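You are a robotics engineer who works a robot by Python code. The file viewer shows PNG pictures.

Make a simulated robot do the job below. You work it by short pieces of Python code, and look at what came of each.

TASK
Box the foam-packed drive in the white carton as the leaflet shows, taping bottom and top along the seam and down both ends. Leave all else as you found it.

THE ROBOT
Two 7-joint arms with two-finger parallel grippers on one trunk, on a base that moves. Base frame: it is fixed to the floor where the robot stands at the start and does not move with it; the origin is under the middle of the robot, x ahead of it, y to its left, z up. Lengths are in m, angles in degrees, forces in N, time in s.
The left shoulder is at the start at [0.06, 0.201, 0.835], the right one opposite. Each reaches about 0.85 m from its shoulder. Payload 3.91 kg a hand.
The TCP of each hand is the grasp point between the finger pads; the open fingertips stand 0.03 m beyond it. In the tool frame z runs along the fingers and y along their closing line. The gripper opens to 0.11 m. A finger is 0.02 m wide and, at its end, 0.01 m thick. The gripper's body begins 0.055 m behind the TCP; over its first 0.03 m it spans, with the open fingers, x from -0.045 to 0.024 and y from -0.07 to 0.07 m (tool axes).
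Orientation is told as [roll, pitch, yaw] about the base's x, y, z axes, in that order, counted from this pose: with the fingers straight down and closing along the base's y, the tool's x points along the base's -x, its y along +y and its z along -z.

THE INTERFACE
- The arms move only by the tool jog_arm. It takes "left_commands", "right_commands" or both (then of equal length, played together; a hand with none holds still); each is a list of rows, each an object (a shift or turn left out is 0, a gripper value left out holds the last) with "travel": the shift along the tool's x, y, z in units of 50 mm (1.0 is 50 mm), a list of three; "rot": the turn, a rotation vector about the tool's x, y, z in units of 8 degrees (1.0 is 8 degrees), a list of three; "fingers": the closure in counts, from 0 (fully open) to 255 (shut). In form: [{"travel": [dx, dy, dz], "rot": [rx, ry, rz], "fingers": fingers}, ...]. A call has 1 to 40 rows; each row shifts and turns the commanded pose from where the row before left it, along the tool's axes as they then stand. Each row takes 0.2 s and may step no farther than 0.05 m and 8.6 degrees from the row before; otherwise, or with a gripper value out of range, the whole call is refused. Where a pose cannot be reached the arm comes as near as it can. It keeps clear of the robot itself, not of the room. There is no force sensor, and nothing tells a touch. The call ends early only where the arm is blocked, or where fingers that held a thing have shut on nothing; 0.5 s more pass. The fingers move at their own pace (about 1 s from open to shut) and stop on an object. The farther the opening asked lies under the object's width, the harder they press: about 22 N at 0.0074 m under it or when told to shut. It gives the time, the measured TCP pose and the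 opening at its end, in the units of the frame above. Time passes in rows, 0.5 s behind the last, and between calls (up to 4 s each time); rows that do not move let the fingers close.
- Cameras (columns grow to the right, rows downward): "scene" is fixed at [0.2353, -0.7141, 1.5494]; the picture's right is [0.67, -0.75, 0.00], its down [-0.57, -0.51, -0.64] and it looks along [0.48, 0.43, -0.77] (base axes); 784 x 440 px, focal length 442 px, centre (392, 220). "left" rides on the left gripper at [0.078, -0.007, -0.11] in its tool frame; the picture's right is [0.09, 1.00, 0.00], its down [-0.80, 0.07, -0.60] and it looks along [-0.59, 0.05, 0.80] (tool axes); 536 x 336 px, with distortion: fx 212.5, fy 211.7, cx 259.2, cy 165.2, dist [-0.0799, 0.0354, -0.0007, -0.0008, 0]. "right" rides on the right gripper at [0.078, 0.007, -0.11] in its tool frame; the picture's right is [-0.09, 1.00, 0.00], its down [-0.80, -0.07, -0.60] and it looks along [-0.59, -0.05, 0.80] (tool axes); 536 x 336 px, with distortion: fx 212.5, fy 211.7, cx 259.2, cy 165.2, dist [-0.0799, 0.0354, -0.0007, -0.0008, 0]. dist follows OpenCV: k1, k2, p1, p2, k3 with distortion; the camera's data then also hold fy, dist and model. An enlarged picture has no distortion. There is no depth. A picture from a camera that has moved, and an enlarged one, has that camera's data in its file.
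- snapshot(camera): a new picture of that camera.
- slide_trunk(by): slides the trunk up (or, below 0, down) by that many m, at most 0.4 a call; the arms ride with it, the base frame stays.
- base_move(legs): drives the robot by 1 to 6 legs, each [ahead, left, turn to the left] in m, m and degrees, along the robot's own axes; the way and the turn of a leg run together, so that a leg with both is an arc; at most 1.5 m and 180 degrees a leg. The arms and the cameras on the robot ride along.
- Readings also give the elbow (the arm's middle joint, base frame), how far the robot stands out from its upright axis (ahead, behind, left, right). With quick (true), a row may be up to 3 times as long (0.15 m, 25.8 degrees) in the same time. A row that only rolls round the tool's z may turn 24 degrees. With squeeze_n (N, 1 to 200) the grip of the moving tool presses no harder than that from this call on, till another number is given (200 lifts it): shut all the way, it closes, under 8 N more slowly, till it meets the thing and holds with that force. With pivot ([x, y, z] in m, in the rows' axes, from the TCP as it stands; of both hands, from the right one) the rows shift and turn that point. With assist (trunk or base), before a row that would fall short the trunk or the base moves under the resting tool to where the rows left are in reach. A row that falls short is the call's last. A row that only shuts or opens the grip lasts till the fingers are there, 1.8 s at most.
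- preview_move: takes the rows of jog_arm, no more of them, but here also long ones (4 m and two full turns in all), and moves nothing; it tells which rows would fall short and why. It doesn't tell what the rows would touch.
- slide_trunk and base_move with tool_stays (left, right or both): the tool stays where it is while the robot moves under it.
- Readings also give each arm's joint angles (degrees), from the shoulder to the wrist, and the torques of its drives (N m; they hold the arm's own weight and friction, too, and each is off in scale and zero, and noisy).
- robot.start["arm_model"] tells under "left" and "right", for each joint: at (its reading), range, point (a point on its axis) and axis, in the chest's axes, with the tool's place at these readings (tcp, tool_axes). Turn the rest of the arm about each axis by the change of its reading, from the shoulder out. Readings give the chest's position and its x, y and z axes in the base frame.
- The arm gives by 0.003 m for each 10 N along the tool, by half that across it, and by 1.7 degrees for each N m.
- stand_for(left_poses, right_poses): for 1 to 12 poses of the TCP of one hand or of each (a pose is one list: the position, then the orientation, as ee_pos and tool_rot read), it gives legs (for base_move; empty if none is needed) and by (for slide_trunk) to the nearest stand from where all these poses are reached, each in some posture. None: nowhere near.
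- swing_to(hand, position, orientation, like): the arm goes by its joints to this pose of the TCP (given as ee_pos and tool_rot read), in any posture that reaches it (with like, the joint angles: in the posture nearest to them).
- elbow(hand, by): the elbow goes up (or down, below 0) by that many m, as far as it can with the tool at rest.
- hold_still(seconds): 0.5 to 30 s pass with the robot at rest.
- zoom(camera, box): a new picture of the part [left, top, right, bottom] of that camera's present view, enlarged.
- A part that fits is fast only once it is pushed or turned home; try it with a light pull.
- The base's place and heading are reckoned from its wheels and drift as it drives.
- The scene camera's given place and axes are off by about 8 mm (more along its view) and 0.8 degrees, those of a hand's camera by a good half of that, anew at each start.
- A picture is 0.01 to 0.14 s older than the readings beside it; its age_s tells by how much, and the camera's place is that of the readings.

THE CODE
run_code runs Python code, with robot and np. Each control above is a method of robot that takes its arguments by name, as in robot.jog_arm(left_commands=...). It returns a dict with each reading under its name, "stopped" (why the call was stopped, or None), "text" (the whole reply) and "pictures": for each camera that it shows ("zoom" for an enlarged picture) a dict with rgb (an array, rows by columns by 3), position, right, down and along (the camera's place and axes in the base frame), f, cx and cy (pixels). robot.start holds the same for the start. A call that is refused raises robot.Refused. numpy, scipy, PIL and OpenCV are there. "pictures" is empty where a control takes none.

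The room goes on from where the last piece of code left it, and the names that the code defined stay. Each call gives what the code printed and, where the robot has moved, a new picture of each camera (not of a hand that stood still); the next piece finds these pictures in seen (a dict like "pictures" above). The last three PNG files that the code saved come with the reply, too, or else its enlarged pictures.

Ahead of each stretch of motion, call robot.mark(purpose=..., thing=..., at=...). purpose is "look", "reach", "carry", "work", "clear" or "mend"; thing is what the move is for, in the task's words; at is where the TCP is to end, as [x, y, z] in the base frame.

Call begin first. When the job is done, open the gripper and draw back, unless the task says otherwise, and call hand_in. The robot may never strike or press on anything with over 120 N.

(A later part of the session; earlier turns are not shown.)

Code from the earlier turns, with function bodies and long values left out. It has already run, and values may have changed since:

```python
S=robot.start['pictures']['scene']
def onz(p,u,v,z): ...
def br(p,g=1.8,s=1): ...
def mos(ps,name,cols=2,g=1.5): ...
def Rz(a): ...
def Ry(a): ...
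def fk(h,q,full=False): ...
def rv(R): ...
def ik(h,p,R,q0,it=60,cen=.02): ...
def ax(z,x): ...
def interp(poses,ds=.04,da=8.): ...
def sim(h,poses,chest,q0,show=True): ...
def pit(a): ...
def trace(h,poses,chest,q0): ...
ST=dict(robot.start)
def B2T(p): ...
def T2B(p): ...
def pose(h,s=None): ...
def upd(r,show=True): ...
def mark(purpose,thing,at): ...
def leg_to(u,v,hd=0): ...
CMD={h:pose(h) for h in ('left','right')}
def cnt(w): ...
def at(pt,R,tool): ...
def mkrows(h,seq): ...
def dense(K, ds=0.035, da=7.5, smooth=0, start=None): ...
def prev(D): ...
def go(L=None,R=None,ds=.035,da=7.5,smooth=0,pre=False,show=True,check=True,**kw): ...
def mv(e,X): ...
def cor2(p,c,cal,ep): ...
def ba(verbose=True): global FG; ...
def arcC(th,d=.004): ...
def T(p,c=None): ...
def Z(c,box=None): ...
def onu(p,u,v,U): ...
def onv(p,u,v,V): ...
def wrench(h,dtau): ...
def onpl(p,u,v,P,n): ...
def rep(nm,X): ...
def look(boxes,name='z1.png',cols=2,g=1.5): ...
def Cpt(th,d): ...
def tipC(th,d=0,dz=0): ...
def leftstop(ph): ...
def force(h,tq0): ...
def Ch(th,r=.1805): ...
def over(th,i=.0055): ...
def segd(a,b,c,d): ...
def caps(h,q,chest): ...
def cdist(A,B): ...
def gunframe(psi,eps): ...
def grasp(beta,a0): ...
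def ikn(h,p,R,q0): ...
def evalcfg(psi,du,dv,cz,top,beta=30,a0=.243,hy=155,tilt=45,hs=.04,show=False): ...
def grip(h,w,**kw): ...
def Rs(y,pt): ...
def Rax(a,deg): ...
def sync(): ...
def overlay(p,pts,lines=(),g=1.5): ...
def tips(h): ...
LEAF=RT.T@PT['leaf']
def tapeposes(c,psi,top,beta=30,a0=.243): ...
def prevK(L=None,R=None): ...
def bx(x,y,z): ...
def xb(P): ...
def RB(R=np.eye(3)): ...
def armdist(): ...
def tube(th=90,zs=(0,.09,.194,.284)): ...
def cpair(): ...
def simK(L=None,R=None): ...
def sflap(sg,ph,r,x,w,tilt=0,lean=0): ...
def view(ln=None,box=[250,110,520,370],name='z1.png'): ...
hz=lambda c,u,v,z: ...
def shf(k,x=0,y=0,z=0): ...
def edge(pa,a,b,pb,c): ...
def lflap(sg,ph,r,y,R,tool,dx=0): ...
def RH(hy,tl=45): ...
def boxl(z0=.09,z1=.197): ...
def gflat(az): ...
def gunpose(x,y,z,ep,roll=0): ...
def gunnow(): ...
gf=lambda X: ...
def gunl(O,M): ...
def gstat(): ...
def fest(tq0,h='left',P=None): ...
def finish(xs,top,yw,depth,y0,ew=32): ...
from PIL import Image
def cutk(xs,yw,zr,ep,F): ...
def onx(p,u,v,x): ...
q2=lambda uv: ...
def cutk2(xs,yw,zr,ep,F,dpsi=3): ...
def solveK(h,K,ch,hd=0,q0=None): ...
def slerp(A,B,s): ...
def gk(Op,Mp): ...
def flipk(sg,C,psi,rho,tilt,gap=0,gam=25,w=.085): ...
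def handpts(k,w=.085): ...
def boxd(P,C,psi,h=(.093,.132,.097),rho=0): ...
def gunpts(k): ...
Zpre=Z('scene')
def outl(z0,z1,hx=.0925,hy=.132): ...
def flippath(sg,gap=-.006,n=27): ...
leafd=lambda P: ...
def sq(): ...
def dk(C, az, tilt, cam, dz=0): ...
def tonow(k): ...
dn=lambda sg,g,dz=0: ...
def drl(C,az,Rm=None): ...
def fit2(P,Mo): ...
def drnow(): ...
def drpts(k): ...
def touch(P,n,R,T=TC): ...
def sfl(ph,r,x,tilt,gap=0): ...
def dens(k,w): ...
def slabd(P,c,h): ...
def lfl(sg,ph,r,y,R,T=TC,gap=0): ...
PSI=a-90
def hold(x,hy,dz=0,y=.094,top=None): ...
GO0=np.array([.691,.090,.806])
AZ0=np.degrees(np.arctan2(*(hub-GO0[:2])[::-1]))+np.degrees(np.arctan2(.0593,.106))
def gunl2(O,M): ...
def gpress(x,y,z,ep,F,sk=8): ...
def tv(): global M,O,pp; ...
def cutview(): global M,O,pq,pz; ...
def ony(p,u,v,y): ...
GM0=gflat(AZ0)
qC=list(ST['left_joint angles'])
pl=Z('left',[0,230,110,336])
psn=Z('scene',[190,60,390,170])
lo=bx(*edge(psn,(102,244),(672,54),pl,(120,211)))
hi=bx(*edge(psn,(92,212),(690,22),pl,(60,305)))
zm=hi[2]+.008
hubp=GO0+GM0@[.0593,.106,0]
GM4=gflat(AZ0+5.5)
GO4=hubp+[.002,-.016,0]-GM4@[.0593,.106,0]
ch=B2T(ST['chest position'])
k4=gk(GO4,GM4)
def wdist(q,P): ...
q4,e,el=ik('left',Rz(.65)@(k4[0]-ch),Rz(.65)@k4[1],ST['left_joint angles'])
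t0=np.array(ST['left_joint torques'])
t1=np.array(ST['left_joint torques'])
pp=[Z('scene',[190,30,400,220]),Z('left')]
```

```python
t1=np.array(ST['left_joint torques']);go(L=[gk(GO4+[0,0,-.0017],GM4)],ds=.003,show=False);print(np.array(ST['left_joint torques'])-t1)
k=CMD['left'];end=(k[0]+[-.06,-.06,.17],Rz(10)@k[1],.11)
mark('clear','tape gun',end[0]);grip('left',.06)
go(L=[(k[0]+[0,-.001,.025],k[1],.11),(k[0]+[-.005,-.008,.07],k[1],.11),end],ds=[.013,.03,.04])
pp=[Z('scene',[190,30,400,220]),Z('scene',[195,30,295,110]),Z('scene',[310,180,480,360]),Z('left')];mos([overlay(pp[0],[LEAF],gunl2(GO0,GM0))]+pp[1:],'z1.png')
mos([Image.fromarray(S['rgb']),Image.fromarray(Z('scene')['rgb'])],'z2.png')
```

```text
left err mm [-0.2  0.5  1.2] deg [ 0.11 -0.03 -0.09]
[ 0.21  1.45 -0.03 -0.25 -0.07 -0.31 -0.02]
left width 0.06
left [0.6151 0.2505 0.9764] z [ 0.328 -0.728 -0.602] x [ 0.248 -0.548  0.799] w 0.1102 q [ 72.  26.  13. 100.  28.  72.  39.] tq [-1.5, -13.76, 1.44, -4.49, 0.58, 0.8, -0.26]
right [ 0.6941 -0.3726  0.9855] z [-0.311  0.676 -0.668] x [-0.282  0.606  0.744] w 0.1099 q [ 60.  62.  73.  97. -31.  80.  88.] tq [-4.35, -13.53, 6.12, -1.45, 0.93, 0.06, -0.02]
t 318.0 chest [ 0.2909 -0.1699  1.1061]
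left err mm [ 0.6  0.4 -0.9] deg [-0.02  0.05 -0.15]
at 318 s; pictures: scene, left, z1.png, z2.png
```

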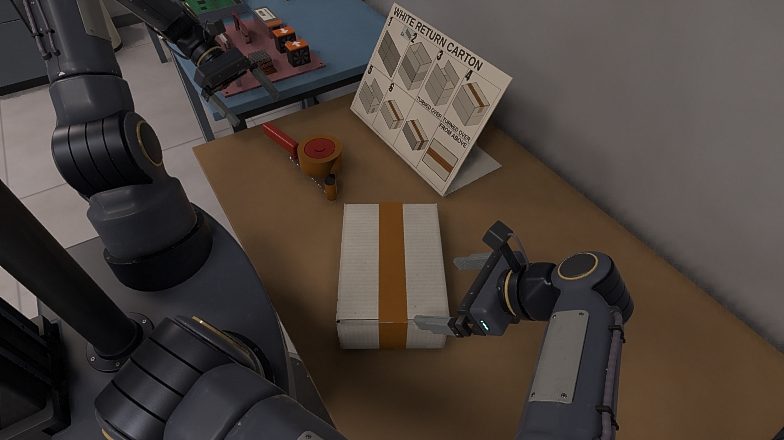

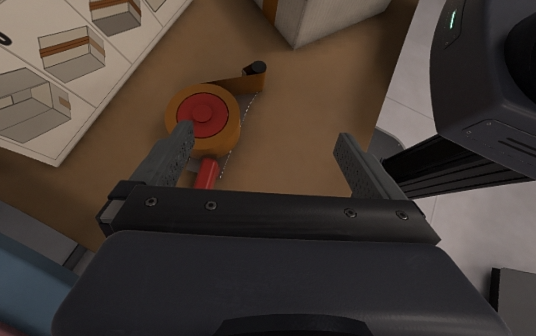

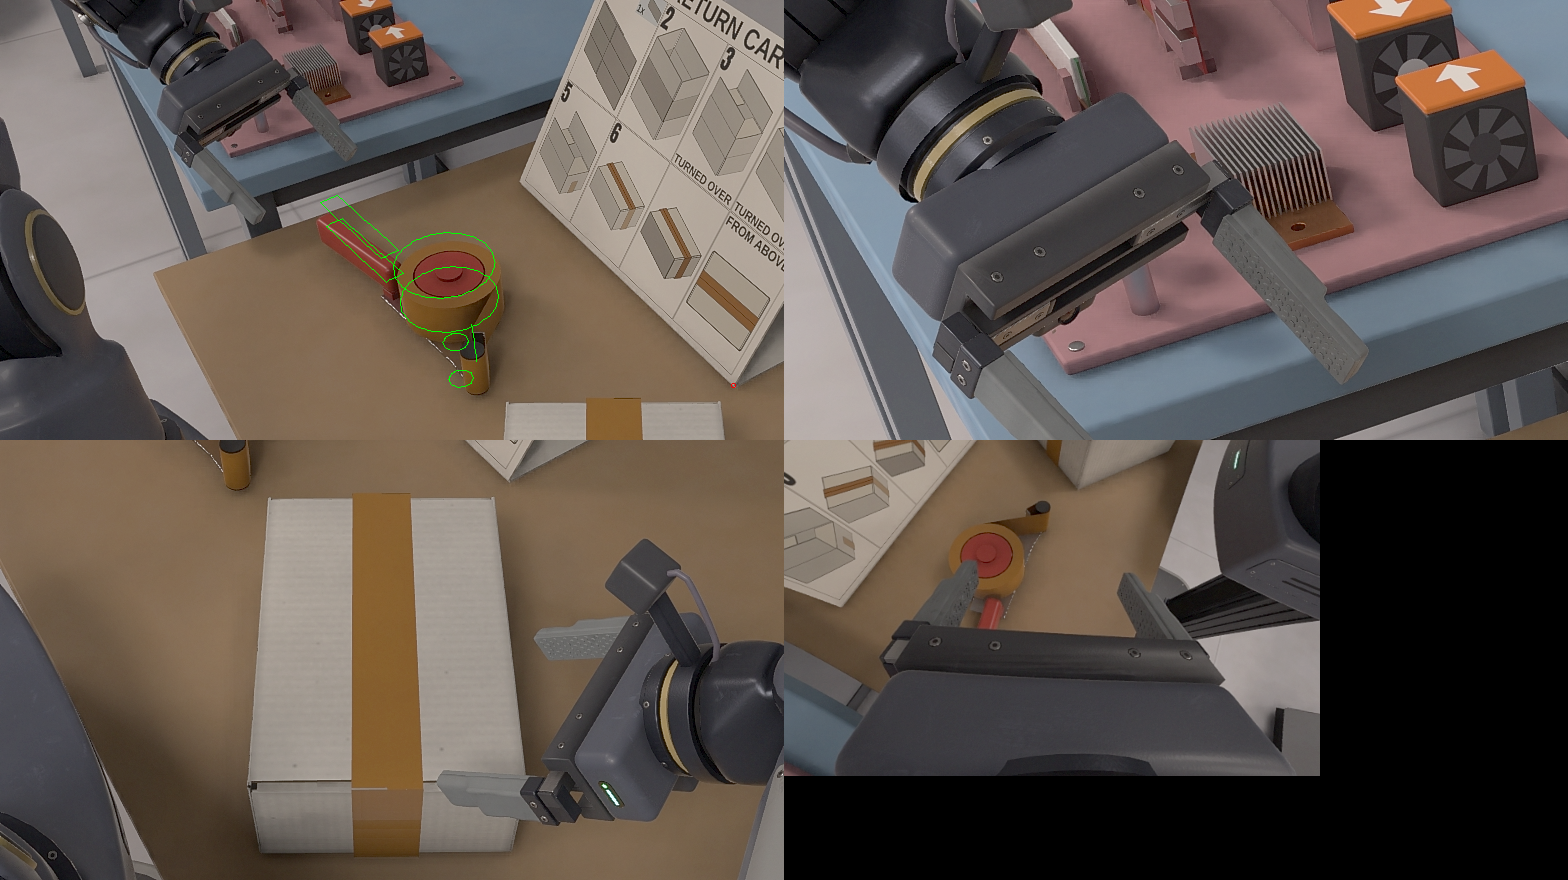

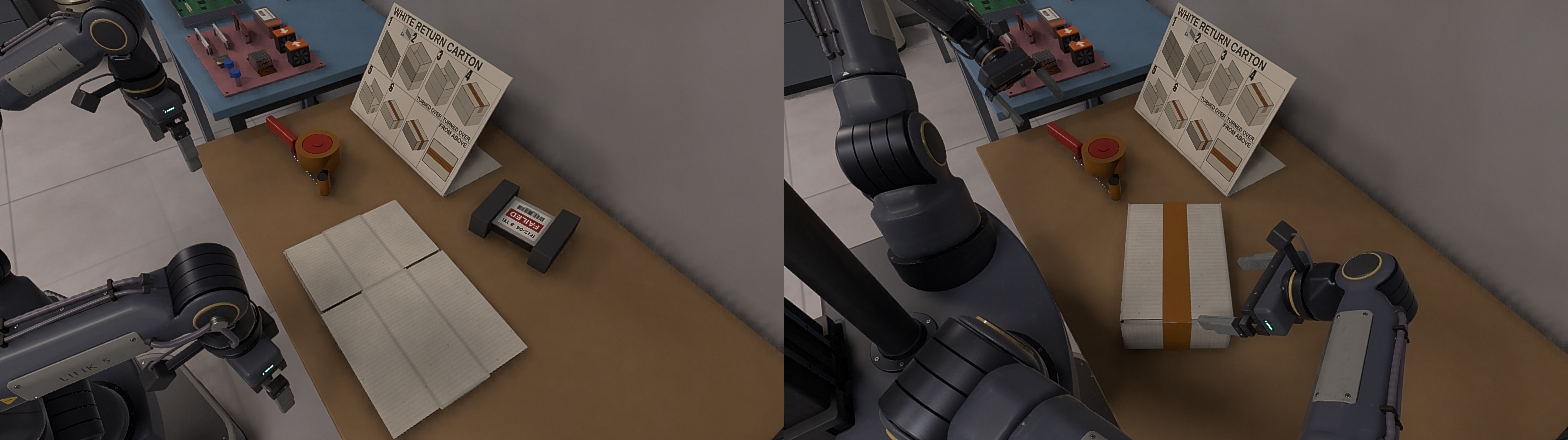

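```python
k=CMD['left'];r_=CMD['right']
KL=[(k[0]+[-.065,-.075,.025],Rz(12)@k[1])];KR=[(r_[0]+[.0,-.10,.05],r_[1])]
mark('clear','white carton',KR[0][0]);go(L=KL,R=KR)
pp=[Z('scene',[195,30,295,110]),Z('scene',[310,180,480,360]),Z('left',[200,0,440,110]),Z('right',[120,0,440,160])];mos(pp,'z1.png',g=1.9)
p=Z('scene',[240,100,380,210]);mos([overlay(p,[],gunl2(GO4,GM4))],'z2.png',1)
print([round(boxd(dens(pose(h),.11),bx(0,0,.053),PSI,(.093,.132,.053)),3) for h in CMD])
```

```text
left [0.5494 0.1765 1.0014] z [ 0.477 -0.637 -0.606] x [ 0.36  -0.487  0.795] w 0.1102 q [ 80.   9.  11. 126.  39.  64.  29.] tq [-1.05, -9.17, 0.68, -3.61, 0.44, 0.77, -0.28]
right [ 0.6962 -0.4724  1.037 ] z [-0.312  0.676 -0.668] x [-0.282  0.606  0.744] w 0.1099 q [ 67.  56.  77.  85. -28.  96.  79.] tq [-4.07, -14.78, 5.88, -1.71, 0.95, 0.16, -0.01]
t 320.0 chest [ 0.2906 -0.1703  1.1065]
left err mm [-0.1  1.3 -0.9] deg [0.35 0.03 0.27]
right err mm [ 1.1 -0.4  2.2] deg [-0.03  0.06  0.07]
[np.float64(0.249), np.float64(0.144)]
at 320 s; pictures: scene, right, left, z1.png, z2.png
```

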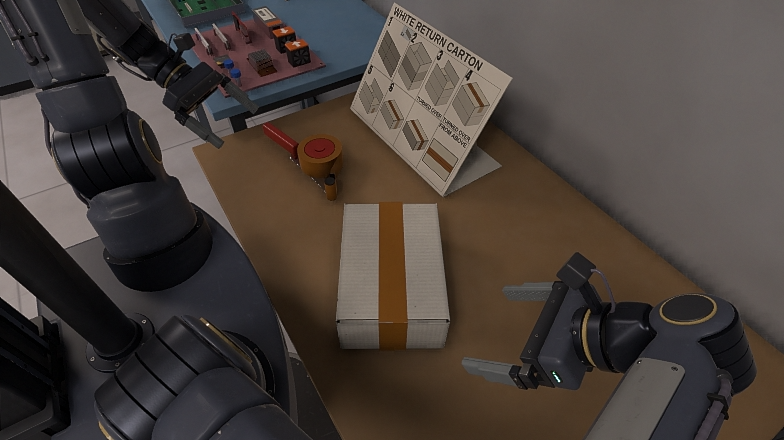

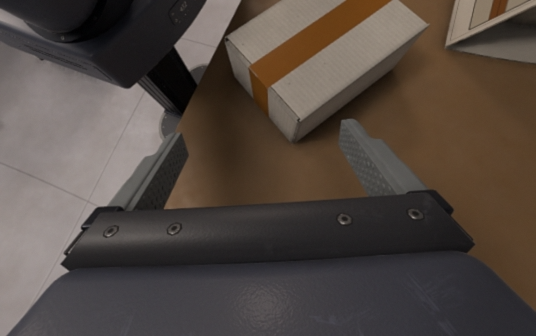

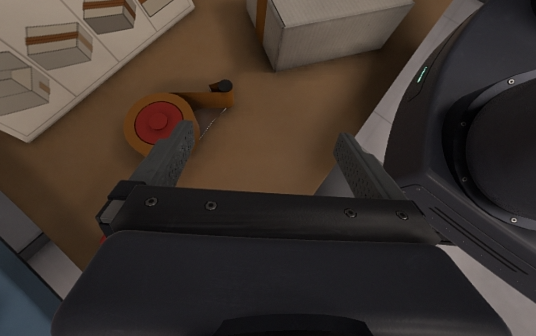

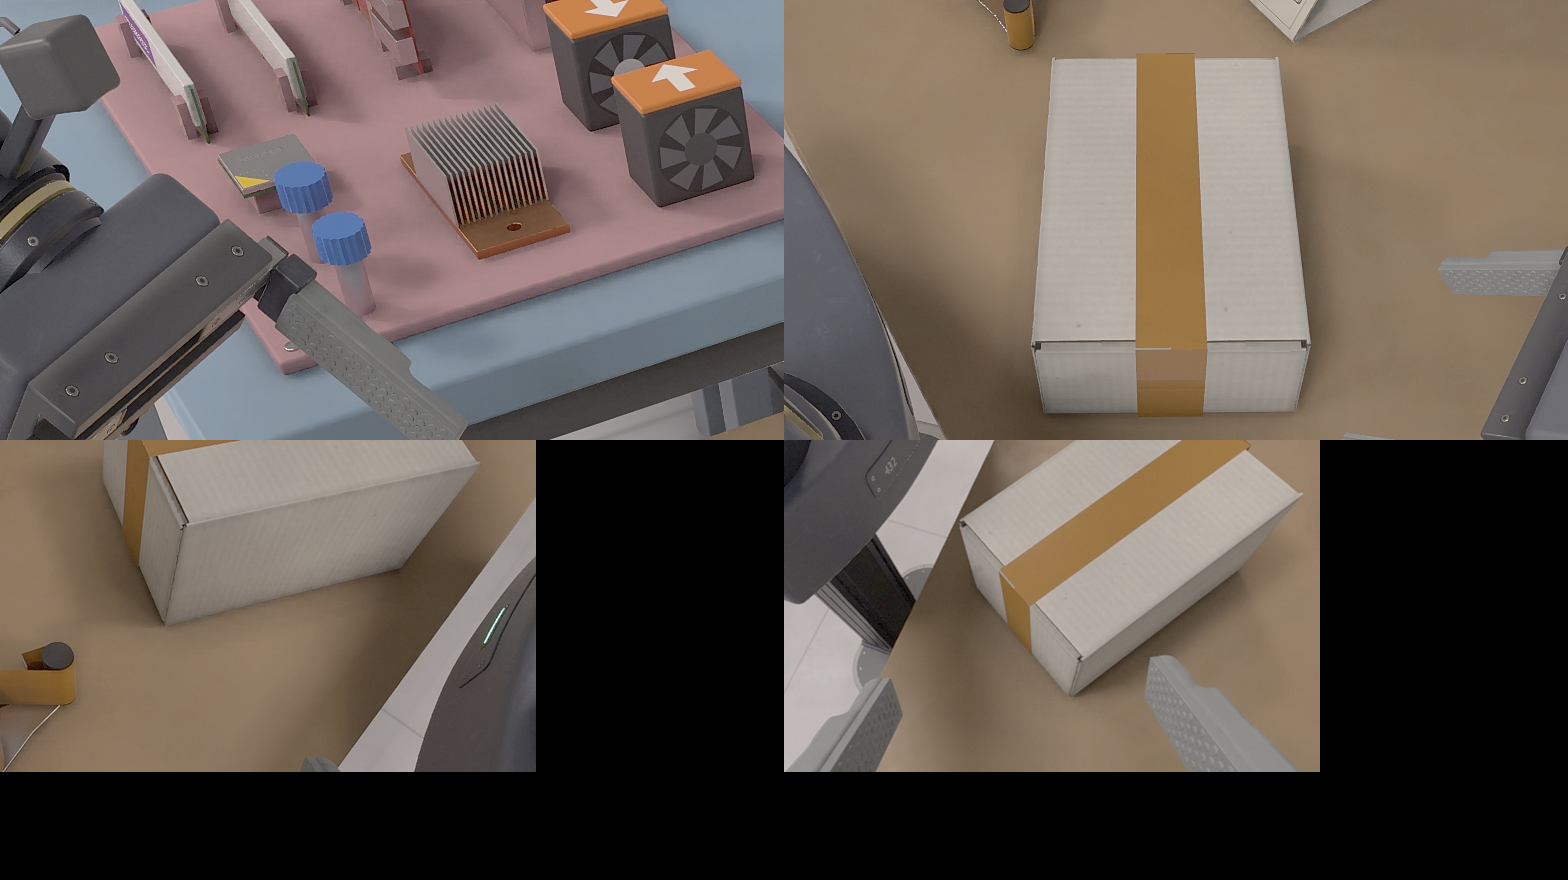

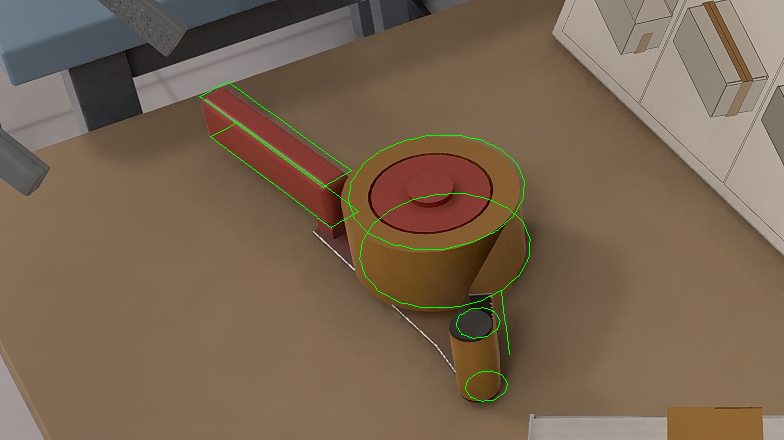

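Request:
hand_in()

```text
Handed in.
```

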